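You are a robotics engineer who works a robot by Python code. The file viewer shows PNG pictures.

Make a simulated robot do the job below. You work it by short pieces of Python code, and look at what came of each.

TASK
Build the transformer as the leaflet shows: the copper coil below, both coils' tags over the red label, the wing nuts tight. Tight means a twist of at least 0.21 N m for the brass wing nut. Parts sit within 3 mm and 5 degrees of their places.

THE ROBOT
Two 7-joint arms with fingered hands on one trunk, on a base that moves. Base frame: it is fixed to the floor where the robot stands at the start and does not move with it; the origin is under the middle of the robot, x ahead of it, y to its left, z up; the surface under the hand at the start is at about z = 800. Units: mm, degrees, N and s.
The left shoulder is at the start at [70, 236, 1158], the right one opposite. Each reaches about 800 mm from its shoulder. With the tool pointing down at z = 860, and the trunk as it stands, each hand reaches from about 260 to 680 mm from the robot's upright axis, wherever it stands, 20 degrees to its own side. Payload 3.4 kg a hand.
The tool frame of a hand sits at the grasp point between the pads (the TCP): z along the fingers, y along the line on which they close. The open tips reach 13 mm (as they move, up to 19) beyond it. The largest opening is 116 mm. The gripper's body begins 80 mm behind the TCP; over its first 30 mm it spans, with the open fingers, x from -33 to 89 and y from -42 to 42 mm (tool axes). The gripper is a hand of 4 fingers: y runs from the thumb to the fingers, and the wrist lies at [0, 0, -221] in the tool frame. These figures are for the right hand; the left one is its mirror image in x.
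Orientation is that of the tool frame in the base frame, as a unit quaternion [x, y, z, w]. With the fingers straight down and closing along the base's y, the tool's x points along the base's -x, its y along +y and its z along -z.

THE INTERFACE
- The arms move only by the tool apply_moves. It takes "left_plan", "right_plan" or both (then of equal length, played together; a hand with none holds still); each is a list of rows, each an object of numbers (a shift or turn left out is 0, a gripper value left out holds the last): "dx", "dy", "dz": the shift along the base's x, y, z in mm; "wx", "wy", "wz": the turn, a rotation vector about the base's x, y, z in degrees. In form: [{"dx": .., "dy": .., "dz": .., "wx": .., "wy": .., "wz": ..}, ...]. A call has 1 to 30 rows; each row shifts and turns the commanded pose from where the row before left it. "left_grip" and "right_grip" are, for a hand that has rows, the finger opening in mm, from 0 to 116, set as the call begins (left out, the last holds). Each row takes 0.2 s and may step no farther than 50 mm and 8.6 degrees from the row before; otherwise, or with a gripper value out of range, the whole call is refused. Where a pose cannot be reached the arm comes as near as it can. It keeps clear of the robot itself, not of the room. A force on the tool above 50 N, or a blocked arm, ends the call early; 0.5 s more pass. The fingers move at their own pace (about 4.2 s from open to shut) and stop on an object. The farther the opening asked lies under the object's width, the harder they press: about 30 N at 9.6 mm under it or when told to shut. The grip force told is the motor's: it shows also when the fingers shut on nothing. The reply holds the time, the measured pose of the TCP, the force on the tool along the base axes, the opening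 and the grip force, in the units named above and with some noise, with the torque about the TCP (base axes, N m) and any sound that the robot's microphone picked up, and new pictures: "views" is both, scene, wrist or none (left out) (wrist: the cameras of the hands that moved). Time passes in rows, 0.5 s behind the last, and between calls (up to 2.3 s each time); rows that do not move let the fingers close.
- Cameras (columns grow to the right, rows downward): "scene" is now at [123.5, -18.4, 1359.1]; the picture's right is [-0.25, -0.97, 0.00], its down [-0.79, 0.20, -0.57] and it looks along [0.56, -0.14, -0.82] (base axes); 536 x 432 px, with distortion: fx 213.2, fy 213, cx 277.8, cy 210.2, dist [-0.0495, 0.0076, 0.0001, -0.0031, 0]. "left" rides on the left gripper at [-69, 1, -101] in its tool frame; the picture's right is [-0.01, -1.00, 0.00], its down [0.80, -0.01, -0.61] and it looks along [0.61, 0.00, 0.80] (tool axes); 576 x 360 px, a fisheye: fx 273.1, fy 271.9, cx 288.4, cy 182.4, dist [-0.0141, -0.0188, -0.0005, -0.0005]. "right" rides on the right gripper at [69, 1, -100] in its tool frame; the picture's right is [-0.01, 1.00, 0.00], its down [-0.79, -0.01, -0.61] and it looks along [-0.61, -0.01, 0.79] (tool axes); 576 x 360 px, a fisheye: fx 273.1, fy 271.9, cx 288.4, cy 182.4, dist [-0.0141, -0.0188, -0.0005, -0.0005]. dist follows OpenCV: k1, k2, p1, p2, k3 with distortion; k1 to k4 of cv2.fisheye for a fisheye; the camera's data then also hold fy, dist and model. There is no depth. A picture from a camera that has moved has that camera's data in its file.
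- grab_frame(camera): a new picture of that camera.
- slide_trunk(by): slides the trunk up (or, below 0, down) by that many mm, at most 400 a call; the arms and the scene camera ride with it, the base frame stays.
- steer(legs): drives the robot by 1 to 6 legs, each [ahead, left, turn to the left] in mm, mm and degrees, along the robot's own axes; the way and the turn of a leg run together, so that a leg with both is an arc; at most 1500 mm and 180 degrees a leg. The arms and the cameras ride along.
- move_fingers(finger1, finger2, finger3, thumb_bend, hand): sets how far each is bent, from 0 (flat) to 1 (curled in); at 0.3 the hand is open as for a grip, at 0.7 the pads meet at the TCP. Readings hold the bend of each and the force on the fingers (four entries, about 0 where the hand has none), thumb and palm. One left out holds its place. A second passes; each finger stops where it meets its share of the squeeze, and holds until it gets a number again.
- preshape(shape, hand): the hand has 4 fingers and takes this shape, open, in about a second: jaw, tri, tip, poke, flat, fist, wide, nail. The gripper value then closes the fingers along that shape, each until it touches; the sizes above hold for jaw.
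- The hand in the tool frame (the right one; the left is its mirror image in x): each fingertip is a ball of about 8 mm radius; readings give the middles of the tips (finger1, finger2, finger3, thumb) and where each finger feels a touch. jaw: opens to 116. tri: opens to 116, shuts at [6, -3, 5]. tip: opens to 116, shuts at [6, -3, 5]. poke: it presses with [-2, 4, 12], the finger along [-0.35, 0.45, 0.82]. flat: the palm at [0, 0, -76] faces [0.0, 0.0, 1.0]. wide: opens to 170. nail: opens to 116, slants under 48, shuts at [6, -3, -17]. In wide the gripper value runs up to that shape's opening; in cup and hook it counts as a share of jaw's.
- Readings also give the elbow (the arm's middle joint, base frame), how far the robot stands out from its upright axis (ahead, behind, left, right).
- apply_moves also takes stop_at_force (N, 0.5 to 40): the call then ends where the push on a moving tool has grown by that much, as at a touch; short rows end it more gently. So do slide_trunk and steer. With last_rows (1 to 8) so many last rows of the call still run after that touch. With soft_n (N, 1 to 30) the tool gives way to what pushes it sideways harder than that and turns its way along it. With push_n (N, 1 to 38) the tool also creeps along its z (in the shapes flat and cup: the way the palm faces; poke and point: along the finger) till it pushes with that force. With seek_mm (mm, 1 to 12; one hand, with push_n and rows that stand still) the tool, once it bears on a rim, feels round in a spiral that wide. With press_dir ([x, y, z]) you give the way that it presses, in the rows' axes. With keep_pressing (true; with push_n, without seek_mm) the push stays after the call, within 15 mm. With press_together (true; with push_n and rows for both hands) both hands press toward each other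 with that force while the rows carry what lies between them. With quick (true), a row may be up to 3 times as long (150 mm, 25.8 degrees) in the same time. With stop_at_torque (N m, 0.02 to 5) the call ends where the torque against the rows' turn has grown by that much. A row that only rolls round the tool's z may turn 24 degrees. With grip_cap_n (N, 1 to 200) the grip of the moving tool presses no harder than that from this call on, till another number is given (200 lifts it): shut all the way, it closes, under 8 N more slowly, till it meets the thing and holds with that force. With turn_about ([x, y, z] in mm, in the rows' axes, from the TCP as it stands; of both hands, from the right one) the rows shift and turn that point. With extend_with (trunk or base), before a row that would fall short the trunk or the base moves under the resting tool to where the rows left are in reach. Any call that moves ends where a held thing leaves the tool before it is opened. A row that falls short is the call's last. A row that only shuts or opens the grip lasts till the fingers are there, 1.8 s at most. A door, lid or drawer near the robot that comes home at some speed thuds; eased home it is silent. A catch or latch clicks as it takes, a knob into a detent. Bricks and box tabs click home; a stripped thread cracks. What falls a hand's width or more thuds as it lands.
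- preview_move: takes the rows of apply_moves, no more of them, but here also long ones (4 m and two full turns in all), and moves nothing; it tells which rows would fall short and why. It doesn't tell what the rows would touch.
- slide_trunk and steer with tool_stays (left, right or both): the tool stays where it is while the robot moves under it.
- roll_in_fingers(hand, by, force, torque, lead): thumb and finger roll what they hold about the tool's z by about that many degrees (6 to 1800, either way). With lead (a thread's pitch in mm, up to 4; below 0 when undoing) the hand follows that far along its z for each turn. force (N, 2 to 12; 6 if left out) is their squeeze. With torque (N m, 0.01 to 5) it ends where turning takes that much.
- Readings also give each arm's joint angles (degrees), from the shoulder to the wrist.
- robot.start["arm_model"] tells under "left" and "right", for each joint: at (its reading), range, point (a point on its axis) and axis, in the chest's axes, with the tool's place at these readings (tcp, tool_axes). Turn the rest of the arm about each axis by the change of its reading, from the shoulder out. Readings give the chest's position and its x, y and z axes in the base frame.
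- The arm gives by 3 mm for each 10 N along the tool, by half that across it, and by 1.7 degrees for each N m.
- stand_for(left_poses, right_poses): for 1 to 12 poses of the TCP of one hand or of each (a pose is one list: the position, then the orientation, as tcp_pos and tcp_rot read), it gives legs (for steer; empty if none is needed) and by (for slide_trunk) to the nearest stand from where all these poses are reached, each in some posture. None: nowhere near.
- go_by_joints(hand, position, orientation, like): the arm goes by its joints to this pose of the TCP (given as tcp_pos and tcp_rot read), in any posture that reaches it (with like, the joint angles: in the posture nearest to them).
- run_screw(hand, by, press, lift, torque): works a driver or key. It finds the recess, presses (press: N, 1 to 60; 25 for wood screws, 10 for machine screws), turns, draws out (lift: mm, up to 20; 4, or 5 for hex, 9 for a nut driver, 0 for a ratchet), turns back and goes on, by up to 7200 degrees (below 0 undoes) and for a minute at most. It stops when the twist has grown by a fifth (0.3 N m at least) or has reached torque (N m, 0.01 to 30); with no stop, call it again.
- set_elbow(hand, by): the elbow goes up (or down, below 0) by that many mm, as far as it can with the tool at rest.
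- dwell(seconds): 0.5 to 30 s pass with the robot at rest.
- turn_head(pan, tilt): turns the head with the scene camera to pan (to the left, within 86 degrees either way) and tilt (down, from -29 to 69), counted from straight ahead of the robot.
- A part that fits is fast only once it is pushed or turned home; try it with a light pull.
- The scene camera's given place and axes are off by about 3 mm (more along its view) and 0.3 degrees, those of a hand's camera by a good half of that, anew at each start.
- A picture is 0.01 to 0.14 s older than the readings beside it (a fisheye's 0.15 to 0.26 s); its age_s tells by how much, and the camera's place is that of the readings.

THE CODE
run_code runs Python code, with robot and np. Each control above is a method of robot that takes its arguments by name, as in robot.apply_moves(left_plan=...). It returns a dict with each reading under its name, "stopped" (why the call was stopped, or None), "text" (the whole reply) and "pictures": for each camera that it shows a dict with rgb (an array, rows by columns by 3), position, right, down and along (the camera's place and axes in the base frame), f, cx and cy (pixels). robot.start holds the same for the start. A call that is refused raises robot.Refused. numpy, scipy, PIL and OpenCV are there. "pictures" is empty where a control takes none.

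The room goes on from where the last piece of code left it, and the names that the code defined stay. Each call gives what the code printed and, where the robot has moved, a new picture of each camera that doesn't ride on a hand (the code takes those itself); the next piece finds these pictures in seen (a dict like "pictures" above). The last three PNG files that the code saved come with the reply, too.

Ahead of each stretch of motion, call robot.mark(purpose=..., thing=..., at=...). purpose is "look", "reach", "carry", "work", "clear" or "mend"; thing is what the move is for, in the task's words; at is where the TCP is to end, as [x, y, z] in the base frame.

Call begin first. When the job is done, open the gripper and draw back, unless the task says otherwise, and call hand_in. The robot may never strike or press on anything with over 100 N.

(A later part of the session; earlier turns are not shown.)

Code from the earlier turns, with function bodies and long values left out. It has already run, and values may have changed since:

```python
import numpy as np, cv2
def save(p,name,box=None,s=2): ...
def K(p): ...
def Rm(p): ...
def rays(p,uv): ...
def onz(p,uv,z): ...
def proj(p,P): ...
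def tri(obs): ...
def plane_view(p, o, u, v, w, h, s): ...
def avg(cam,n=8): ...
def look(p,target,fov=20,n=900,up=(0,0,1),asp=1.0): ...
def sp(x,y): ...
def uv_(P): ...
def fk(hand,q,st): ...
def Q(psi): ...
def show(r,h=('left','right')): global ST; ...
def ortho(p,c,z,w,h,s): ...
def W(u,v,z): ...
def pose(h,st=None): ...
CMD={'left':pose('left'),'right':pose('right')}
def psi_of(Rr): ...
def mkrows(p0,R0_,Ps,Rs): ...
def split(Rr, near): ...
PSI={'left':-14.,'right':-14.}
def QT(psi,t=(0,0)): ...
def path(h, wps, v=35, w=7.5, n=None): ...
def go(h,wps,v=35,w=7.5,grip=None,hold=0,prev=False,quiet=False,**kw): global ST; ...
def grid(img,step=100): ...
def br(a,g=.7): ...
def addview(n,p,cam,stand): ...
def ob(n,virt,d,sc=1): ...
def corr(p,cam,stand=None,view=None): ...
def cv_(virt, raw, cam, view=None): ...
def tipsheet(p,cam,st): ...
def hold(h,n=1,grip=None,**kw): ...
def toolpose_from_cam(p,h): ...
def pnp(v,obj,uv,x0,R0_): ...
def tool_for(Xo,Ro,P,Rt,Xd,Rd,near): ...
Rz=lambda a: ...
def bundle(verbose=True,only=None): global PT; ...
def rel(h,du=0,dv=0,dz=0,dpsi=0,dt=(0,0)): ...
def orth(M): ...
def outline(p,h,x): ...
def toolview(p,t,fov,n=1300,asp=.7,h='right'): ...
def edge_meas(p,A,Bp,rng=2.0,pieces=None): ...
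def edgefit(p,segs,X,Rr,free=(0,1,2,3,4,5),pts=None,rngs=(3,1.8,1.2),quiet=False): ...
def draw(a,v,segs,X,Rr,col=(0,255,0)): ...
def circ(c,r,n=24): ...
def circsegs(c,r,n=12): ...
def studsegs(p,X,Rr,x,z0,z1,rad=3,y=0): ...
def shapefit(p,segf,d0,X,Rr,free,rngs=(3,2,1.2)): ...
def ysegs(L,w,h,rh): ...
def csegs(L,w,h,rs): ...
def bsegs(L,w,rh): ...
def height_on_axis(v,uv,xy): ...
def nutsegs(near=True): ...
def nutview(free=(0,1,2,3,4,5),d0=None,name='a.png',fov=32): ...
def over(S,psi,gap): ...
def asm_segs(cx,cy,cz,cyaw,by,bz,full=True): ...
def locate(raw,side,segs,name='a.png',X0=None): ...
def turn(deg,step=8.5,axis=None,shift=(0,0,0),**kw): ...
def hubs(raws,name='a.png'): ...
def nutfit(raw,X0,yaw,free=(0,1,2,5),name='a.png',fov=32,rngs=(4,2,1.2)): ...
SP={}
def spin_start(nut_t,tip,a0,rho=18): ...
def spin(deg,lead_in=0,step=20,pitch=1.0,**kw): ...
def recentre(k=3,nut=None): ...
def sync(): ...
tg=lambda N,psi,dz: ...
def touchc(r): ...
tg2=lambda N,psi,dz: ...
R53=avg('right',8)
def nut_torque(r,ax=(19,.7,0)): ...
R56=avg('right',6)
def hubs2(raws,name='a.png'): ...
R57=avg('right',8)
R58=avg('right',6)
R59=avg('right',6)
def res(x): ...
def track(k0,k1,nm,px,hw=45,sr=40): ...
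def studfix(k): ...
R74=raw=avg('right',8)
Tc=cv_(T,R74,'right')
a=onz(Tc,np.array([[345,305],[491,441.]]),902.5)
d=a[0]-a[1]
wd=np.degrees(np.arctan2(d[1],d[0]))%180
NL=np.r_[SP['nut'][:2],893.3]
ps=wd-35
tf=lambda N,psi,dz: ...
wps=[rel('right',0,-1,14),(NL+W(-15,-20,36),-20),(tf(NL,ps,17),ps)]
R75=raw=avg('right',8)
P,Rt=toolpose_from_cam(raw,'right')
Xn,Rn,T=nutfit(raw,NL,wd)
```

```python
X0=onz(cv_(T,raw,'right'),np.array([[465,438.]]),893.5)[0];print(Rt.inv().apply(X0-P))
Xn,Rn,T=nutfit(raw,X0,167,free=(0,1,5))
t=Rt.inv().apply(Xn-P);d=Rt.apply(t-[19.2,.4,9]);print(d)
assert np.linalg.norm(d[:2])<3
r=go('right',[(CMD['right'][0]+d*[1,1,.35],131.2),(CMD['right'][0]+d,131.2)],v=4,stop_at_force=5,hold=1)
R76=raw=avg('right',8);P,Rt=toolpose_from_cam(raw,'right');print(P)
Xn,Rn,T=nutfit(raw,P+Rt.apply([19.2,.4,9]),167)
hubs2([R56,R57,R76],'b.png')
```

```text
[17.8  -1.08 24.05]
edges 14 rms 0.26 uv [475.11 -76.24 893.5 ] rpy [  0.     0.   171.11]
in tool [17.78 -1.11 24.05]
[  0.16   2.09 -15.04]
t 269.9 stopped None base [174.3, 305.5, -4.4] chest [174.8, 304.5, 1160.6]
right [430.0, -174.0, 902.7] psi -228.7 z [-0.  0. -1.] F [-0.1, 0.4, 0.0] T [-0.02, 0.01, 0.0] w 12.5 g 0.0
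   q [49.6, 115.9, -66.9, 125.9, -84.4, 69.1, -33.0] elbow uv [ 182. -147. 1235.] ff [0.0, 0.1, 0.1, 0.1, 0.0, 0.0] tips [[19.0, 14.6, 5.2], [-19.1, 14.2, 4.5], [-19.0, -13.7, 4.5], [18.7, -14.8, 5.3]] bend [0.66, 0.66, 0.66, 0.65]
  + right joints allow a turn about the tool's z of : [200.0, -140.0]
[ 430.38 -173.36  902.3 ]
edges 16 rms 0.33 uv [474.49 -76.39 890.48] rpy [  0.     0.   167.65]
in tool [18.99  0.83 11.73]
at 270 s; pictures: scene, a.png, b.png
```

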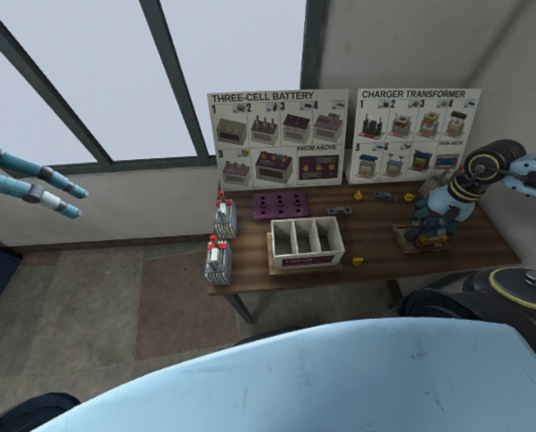

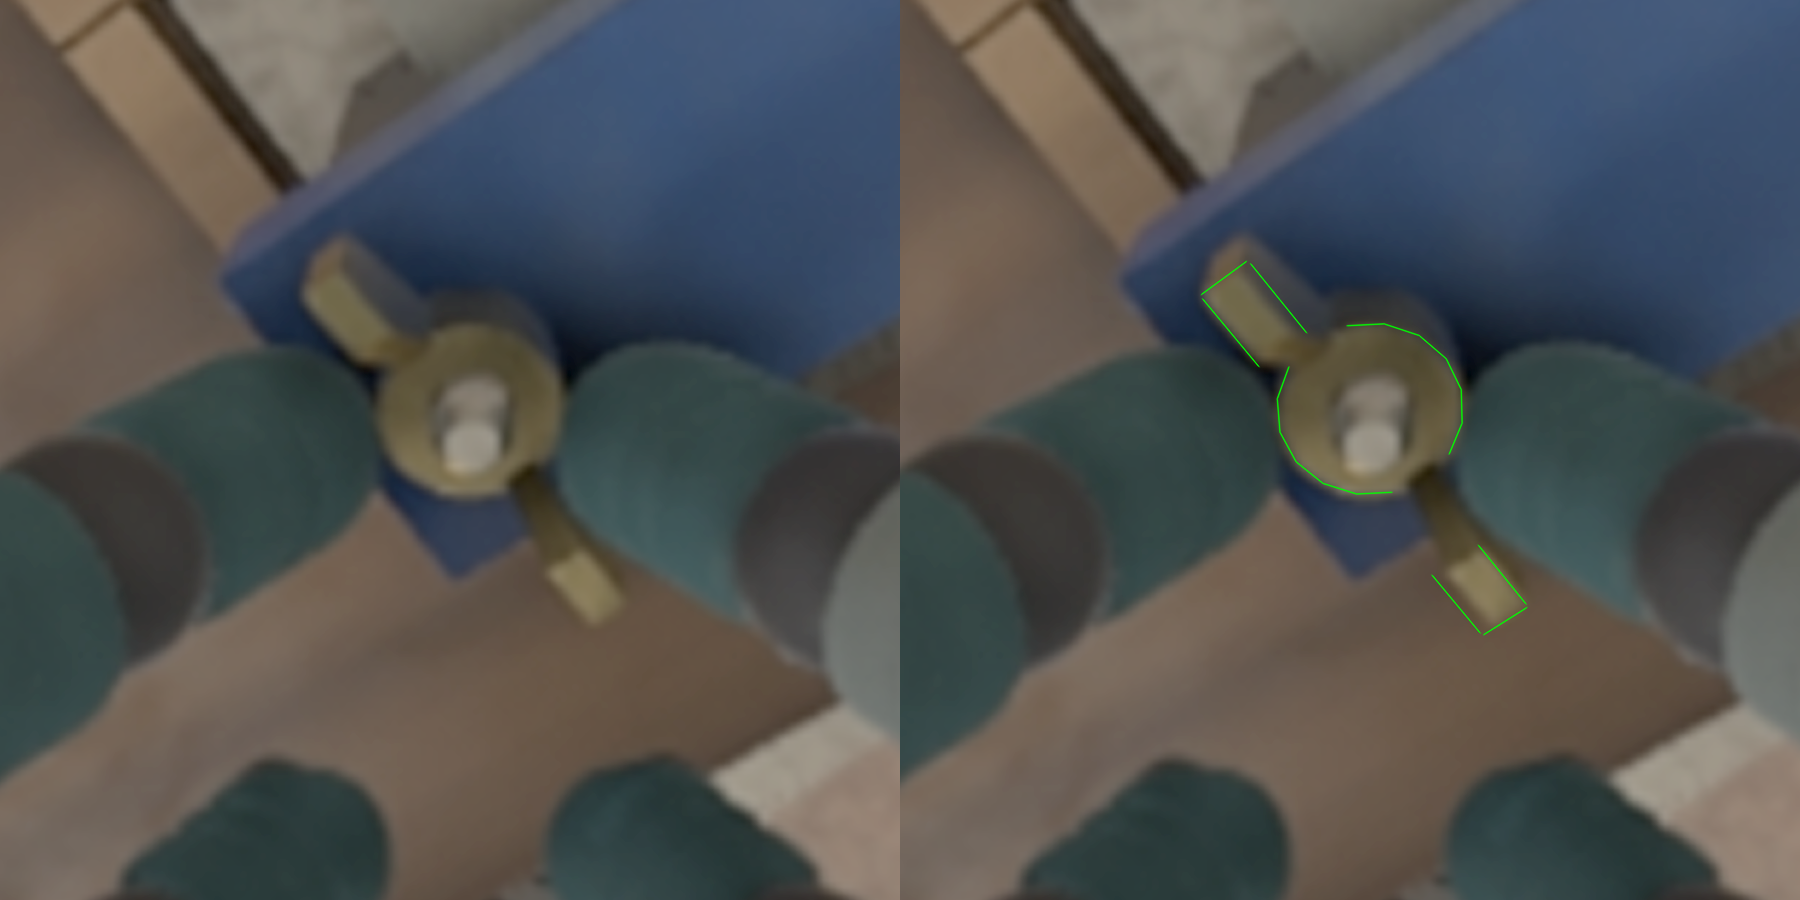

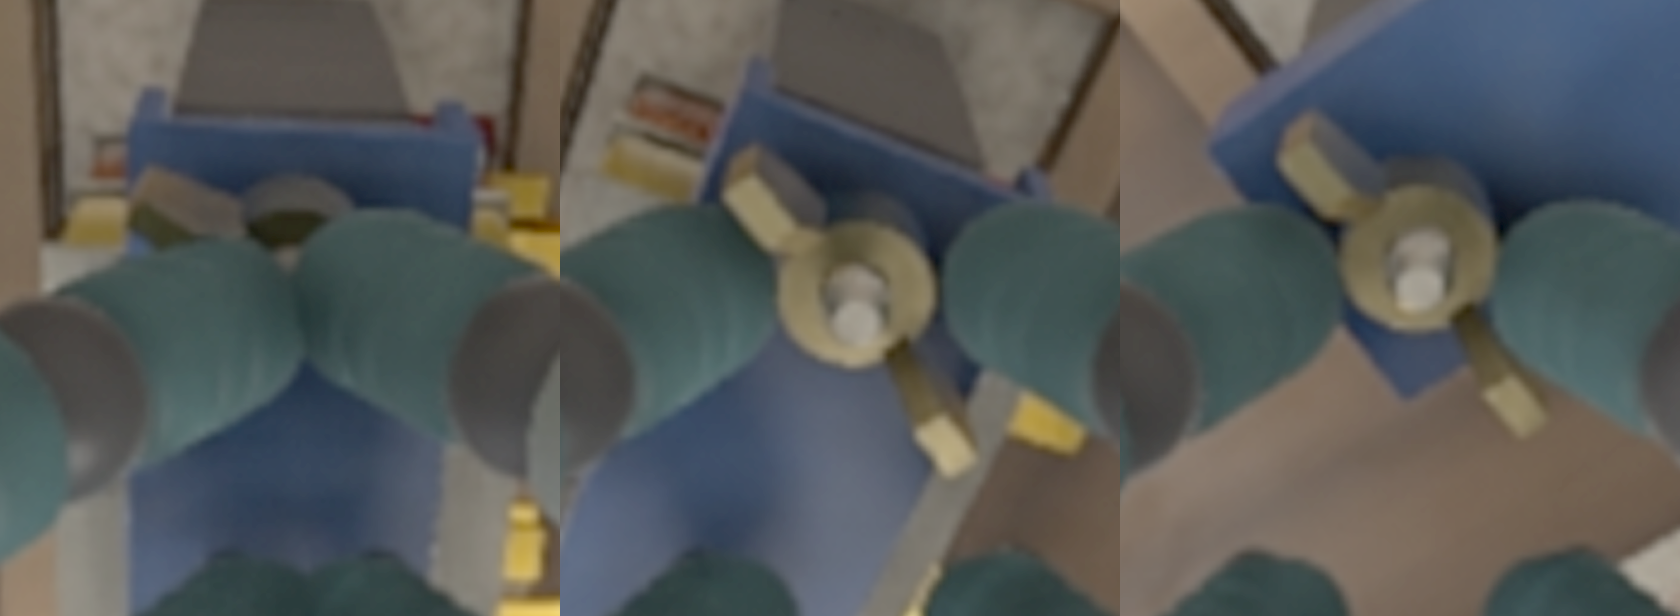

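```python
Nc_=CMD['right'][0]+CMD['right'][1].apply([19.6,.7,10.0])
robot.mark(purpose='work',thing='second wing nut',at=[float(x) for x in tf(Nc_,20,0)])
r=go('right',[(tf(Nc_,126,0.3),126),(tf(Nc_,121,0),121)],w=5,quiet=True)
r=turn(-78,step=3,axis=[19.2,.3,0],stop_at_torque=0.3,hold=3);nut_torque(r,(19.2,.3,0))
R77=raw=avg('right',6)
hubs2([R58,R59,R77],'b.png')
```

```text
t 276.5 stopped stopped in row 18 (right hand): the torque grew by the amount asked; the commanded pose is now the measured one base [174.3, 305.5, -4.4] chest [175.5, 303.9, 1161.1]
right [448.8, -172.3, 901.5] psi 70.0 z [-0.    0.01 -1.  ] F [-2.0, -1.9, 0.1] T [-0.01, 0.0, 0.23] w 11.3 g 0.1
   q [49.5, 111.2, -65.0, 123.3, -85.6, 71.6, 30.5] elbow uv [ 205. -151. 1218.] ff [11.5, 0.1, 0.1, 0.1, 9.3, 0.1] tips [[18.6, 14.5, 5.0], [-19.1, 14.2, 4.5], [-19.0, -13.7, 4.5], [18.7, -14.8, 5.3]] bend [0.65, 0.66, 0.66, 0.66]
  + right_touch : [[13.6, 11.3, 5.2], None, None, [24.2, -11.1, 4.6]]
  + right joints allow a turn about the tool's z of : [140.0, -200.0]
  + stopped in row 18 (right hand) : the torque grew by the amount asked; the commanded pose is now the measured one
PSI 69.95586445496909
torque about nut 0.253
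at 276 s; pictures: scene, b.png
```

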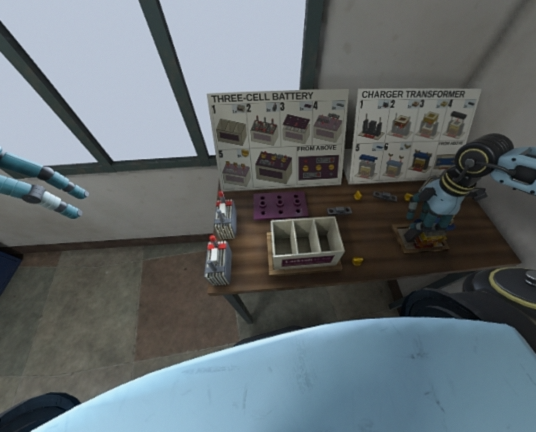

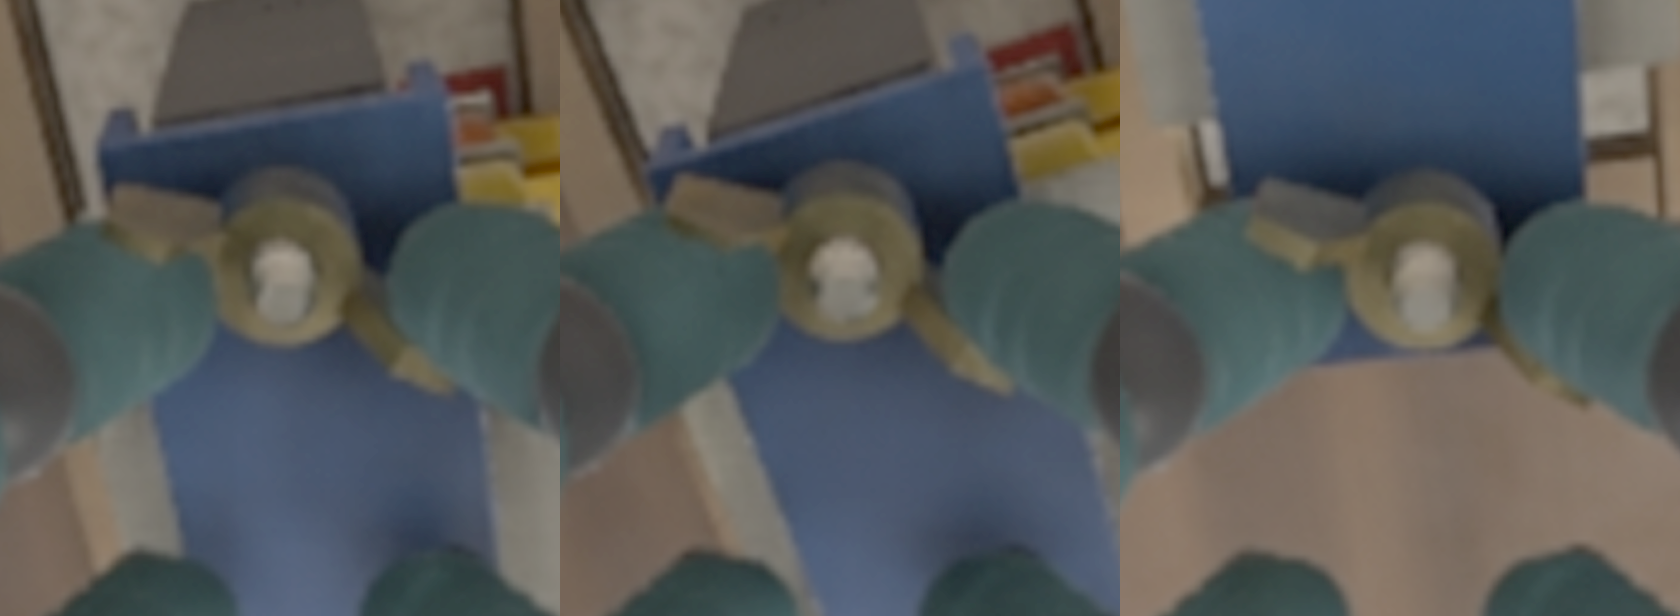

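```python
r=turn(-15,step=2.5,axis=[19.2,.6,0],shift=(-.7,0,0),stop_at_torque=0.15,hold=3);nut_torque(r,(19.2,.6,0))
R78=raw=avg('right',6)
hubs2([R59,R77,R78],'b.png');print(r['text'][-400:])
```

```text
t 279.2 stopped None base [174.3, 305.5, -4.4] chest [175.3, 303.9, 1161.1]
right [451.2, -175.8, 901.9] psi 55.0 z [-0.01  0.   -1.  ] F [-1.2, -2.9, -0.1] T [-0.02, 0.01, 0.34] w 12.4 g 1.8
   q [48.7, 110.5, -64.0, 122.3, -85.5, 71.9, 45.2] elbow uv [ 205. -154. 1219.] ff [13.4, 0.0, 0.0, 0.1, 10.3, 0.1] tips [[19.4, 15.4, 4.8], [-19.0, 10.6, 4.1], [-18.9, -11.5, 4.1], [16.9, -15.0, 5.4]] bend [0.65, 0.68, 0.68, 0.65]
  + left_mean force : [0.06, 0.04, -0.18]
  + right_mean force : [-1.85, -2.67, 0.1]
  + right_touch : [[14.0, 14.1, 4.9], None, None, [21.6, -12.1, 4.8]]
  + right joints allow a turn about the tool's z of : [120.0, -210.0]
PSI 55.026122373650026
torque about nut 0.338
1.9, 45.2]
right_elbow: [162.2, -198.3, 1218.6]
right joints allow a turn about the tool's z of: [120.0, -210.0]
trunk travel left (down, up): [-668.0, 272.0]
robot x, y, heading: [174.3, 305.5, -4.4]
stands out: [464.0, 263.0, 552.0, 564.0]
chest position: [175.3, 303.9, 1161.1]
chest axes: [[0.9975, -0.0713, -0.0011], [0.0713, 0.9975, 0.001], [0.0011, -0.0011, 1.0]]
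head pan, tilt: [-14.2, 54.8]
at 279 s; pictures: scene, b.png
```

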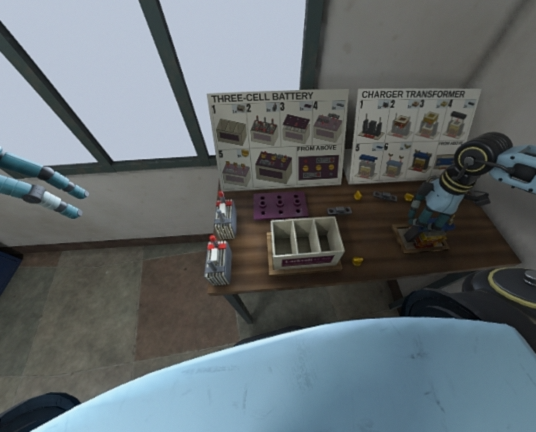

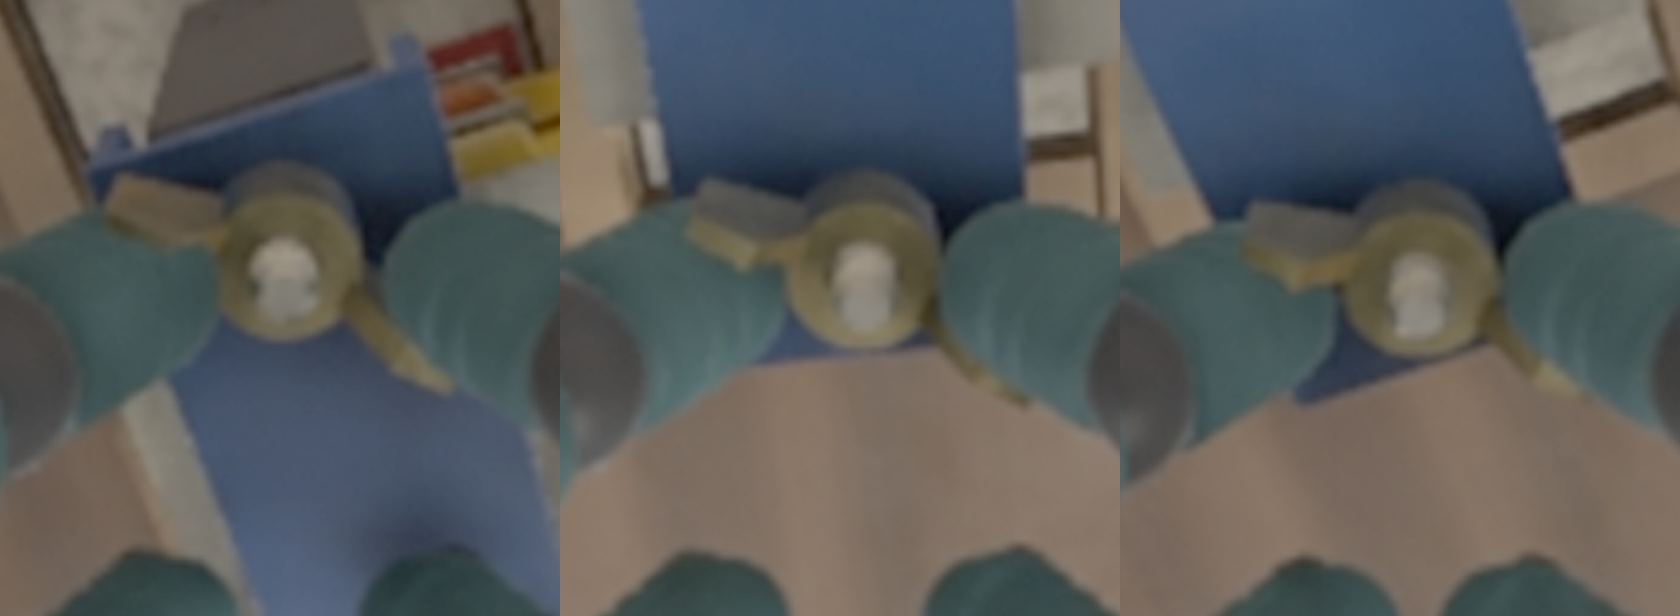

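```python
end=W(425,-150,1030)
robot.mark(purpose='clear',thing='second wing nut',at=[float(x) for x in end])
r=turn(22,step=7.5,axis=[19.2,.5,0],right_grip=17)
r=go('right',[rel('right',0,0,24)],v=9,quiet=True)
print(r['stopped'],r['right_force'])
r=go('right',[rel('right',-3,-4,30),(end,60)],v=22,grip=80,hold=2)
R79=raw=avg('right',10);Sc=avg('scene',10)
save(br(look(raw,W(475,-117,850),50,1000,up=W(1,0,0))['rgb']),'a.png',s=1)
save(br(np.hstack([look(Sc,W(475,-117,850),17,800)['rgb'],look(Sc,W(720,-150,900),30,800)['rgb']])),'b.png',s=1)
```

```text
t 280.4 stopped None base [174.3, 305.6, -4.4] chest [176.0, 303.5, 1161.0]
right [447.4, -170.2, 902.1] psi 76.6 z [-0.  0. -1.] F [-0.2, 0.5, -0.2] T [-0.01, -0.02, -0.02] w 17.2 g 0.1
   q [48.4, 112.2, -64.5, 124.2, -85.4, 70.7, 24.0] elbow uv [ 201. -150. 1226.] ff [0.0, 0.1, 0.0, 0.0, 0.1, 0.0] tips [[19.5, 17.1, 4.8], [-18.8, 16.5, 5.6], [-18.0, -15.9, 4.9], [18.8, -16.3, 5.8]] bend [0.64, 0.64, 0.64, 0.64]
  + right joints allow a turn about the tool's z of : [150.0, -190.0]
PSI 76.60398766001734
None [0.0, -0.4, 0.0]
t 284.2 stopped None base [174.3, 305.5, -4.4] chest [175.5, 303.4, 1161.5]
right [374.7, -248.6, 1029.6] psi 60.2 z [ 0.01 -0.   -1.  ] F [0.1, -0.6, -0.2] T [-0.01, -0.02, -0.01] w 81.3 g 0.1
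   q [59.6, 130.1, -59.0, 115.8, -70.0, 87.4, 16.3] elbow uv [ 118. -127. 1255.] ff [0.0, 0.0, 0.1, 0.1, 0.1, 0.1] tips [[18.7, 47.0, 4.6], [-18.9, 48.7, 4.8], [-18.4, -48.4, 4.9], [19.3, -48.1, 5.6]] bend [0.43, 0.43, 0.42, 0.42]
  + left_mean force : [-0.04, 0.04, -0.04]
  + right_mean force : [-0.31, -0.17, -0.1]
  + right joints allow a turn about the tool's z of : [170.0, -190.0]
at 284 s; pictures: scene, a.png, b.png
```

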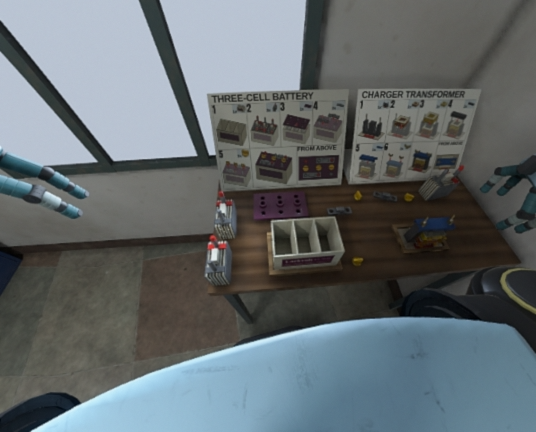

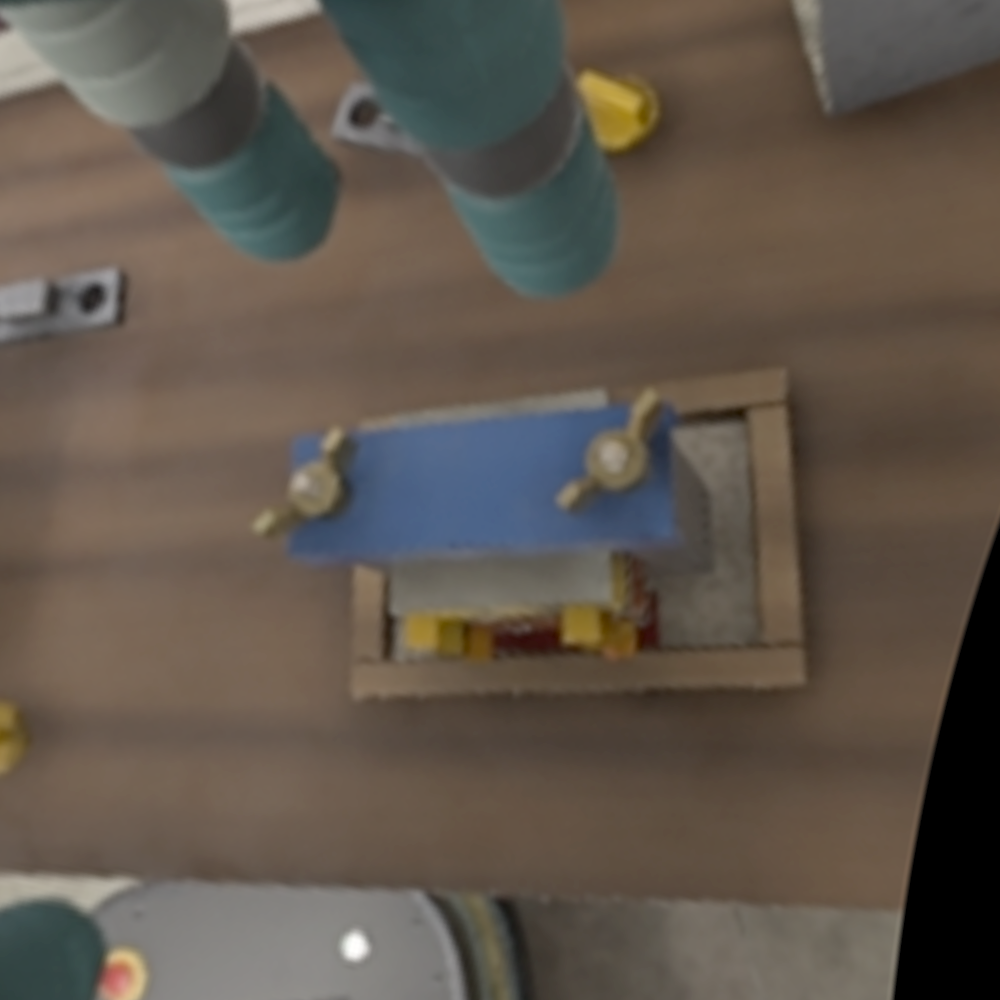

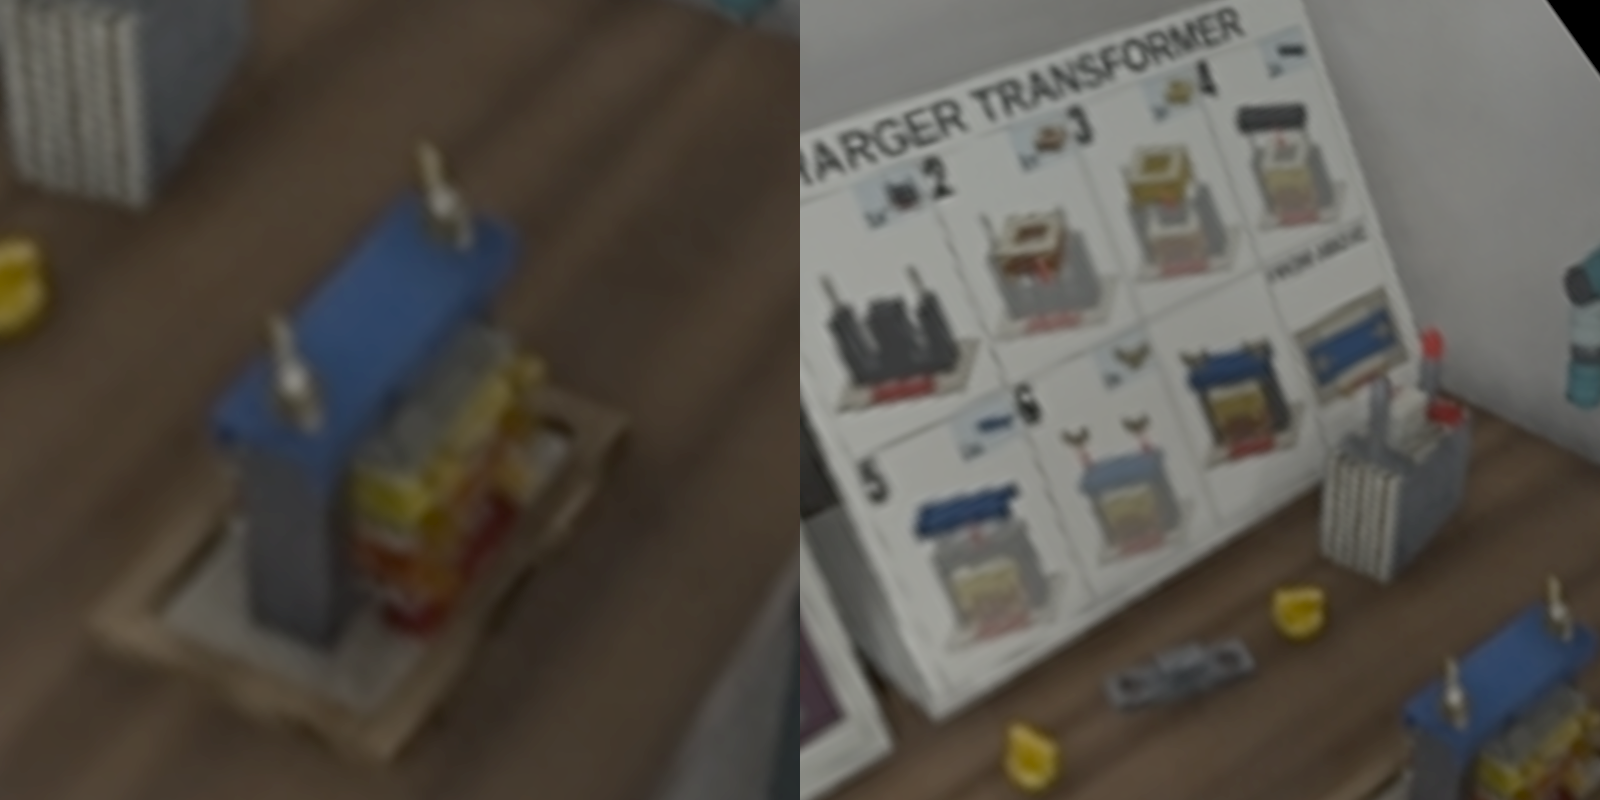

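```python
for nm,q,S_,y in [('right nut, at tightening',R59,W(474.7,-156.6,893),128),('right nut, now',R79,None,128),('left nut, at tightening',R78,W(475,-76.5,893),118),('left nut, now',R79,None,122)]:
    if S_ is None:
        Tq=cv_(look(R79,W(475,-117,850),50,1000,up=W(1,0,0)),R79,'right');S_=onz(Tq,np.array([[616,461.] if nm[0]=='r' else [314,489.]]),893)[0]
    print(nm);nutfit(q,S_,y,free=(0,1,5),name='n%d.png'%(nm[0]=='r'),fov=16)
save(br(np.hstack([look(R79,W(475,-77,890),16,700,up=W(1,0,0))['rgb'],look(R79,W(475,-157,890),16,700,up=W(1,0,0))['rgb']])),'a.png',s=1)
```

```text
right nut, at tightening
edges 13 rms 0.16 uv [ 473.97 -156.64  893.  ] rpy [  0.     0.   124.54]
in tool [18.92 -0.35  9.63]
right nut, now
edges 18 rms 0.35 uv [ 474.5  -157.45  893.  ] rpy [  0.     0.   123.49]
in tool [ -7.67 -50.31 135.96]
left nut, at tightening
edges 14 rms 0.32 uv [474.32 -75.82 893.  ] rpy [  0.    0.  122.9]
in tool [17.4   1.02  9.17]
left nut, now
edges 18 rms 0.34 uv [474.27 -77.35 893.  ] rpy [  0.     0.   122.73]
in tool [-84.57 -27.91 136.03]
at 284 s; pictures: n1.png, n0.png, a.png
```

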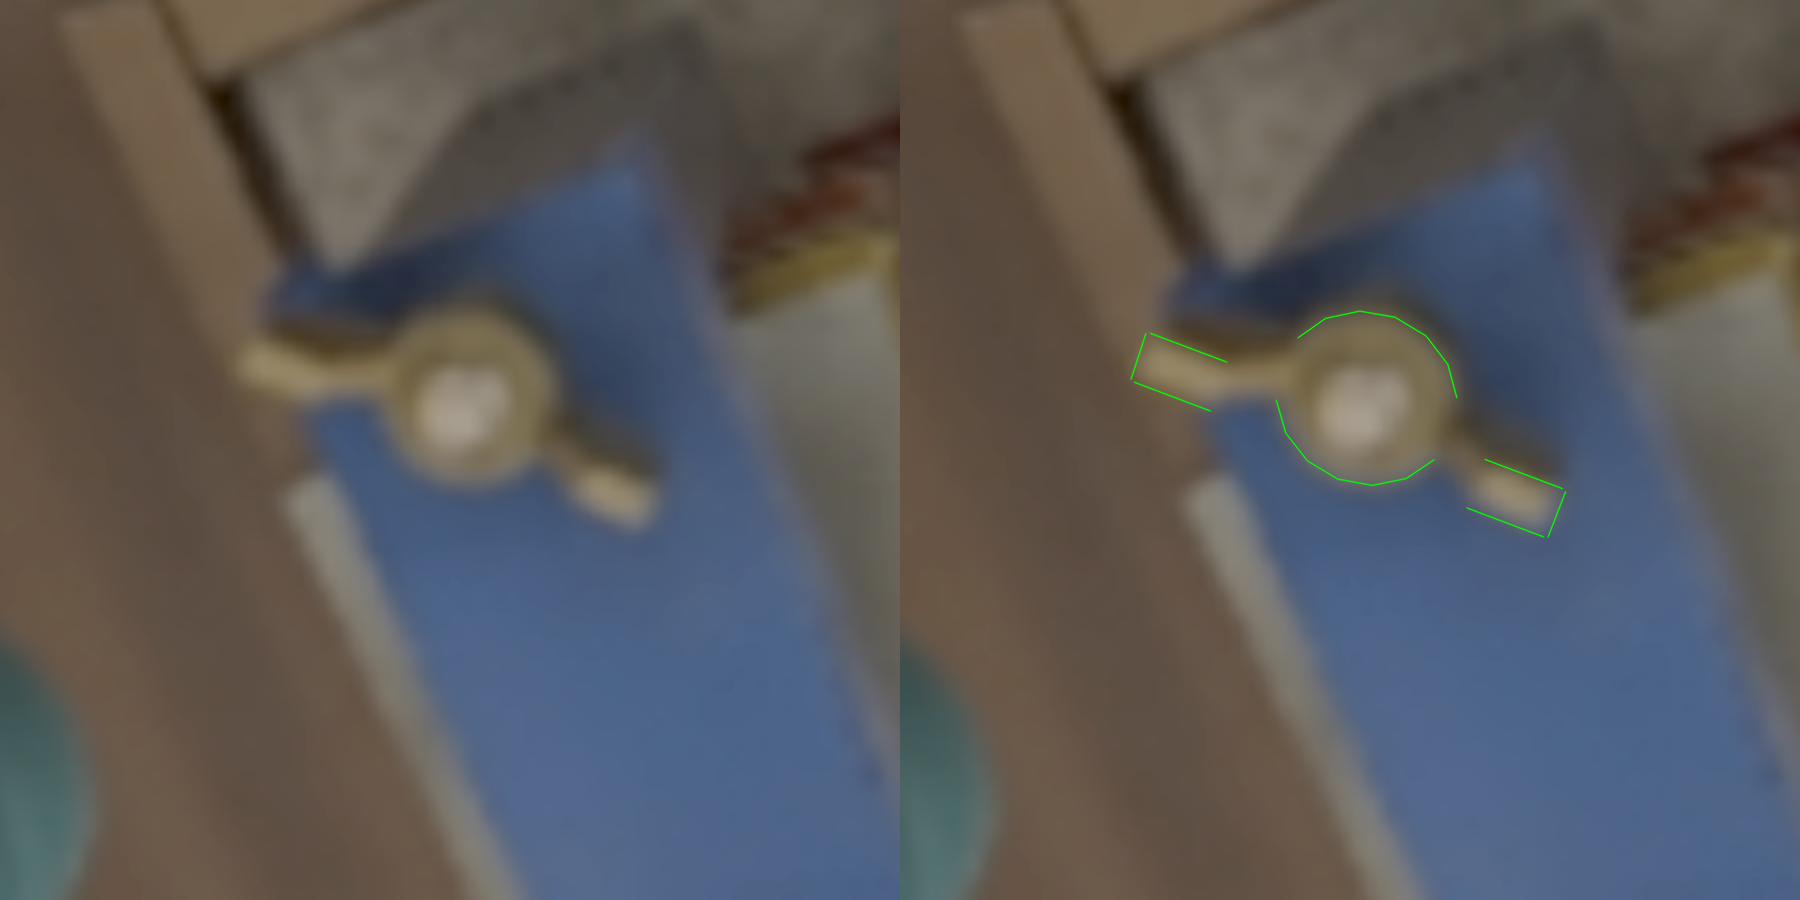

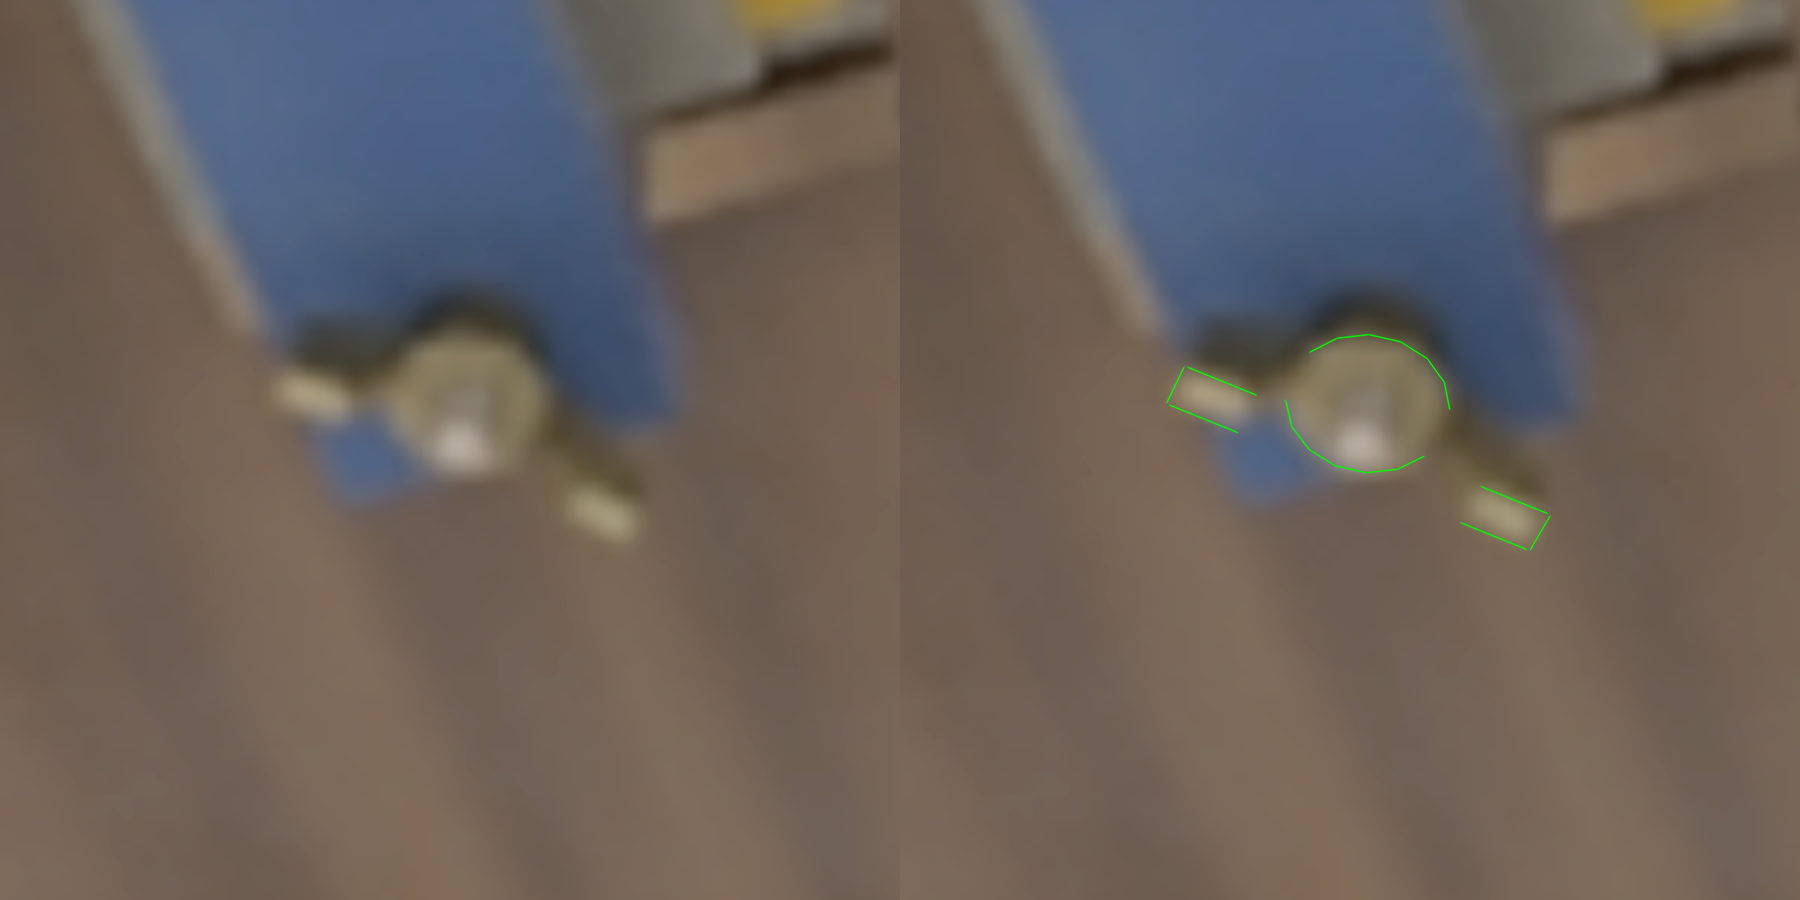

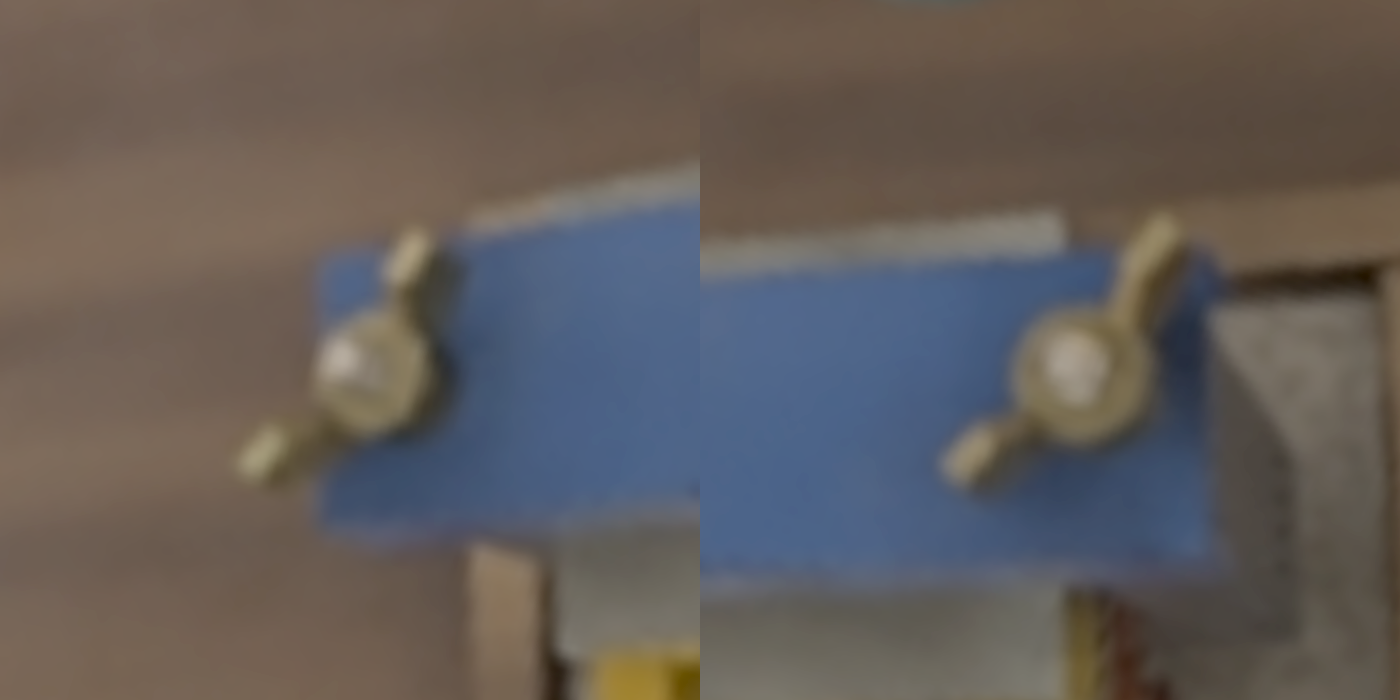

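Request:
hand_in()

```text
Handed in.
```

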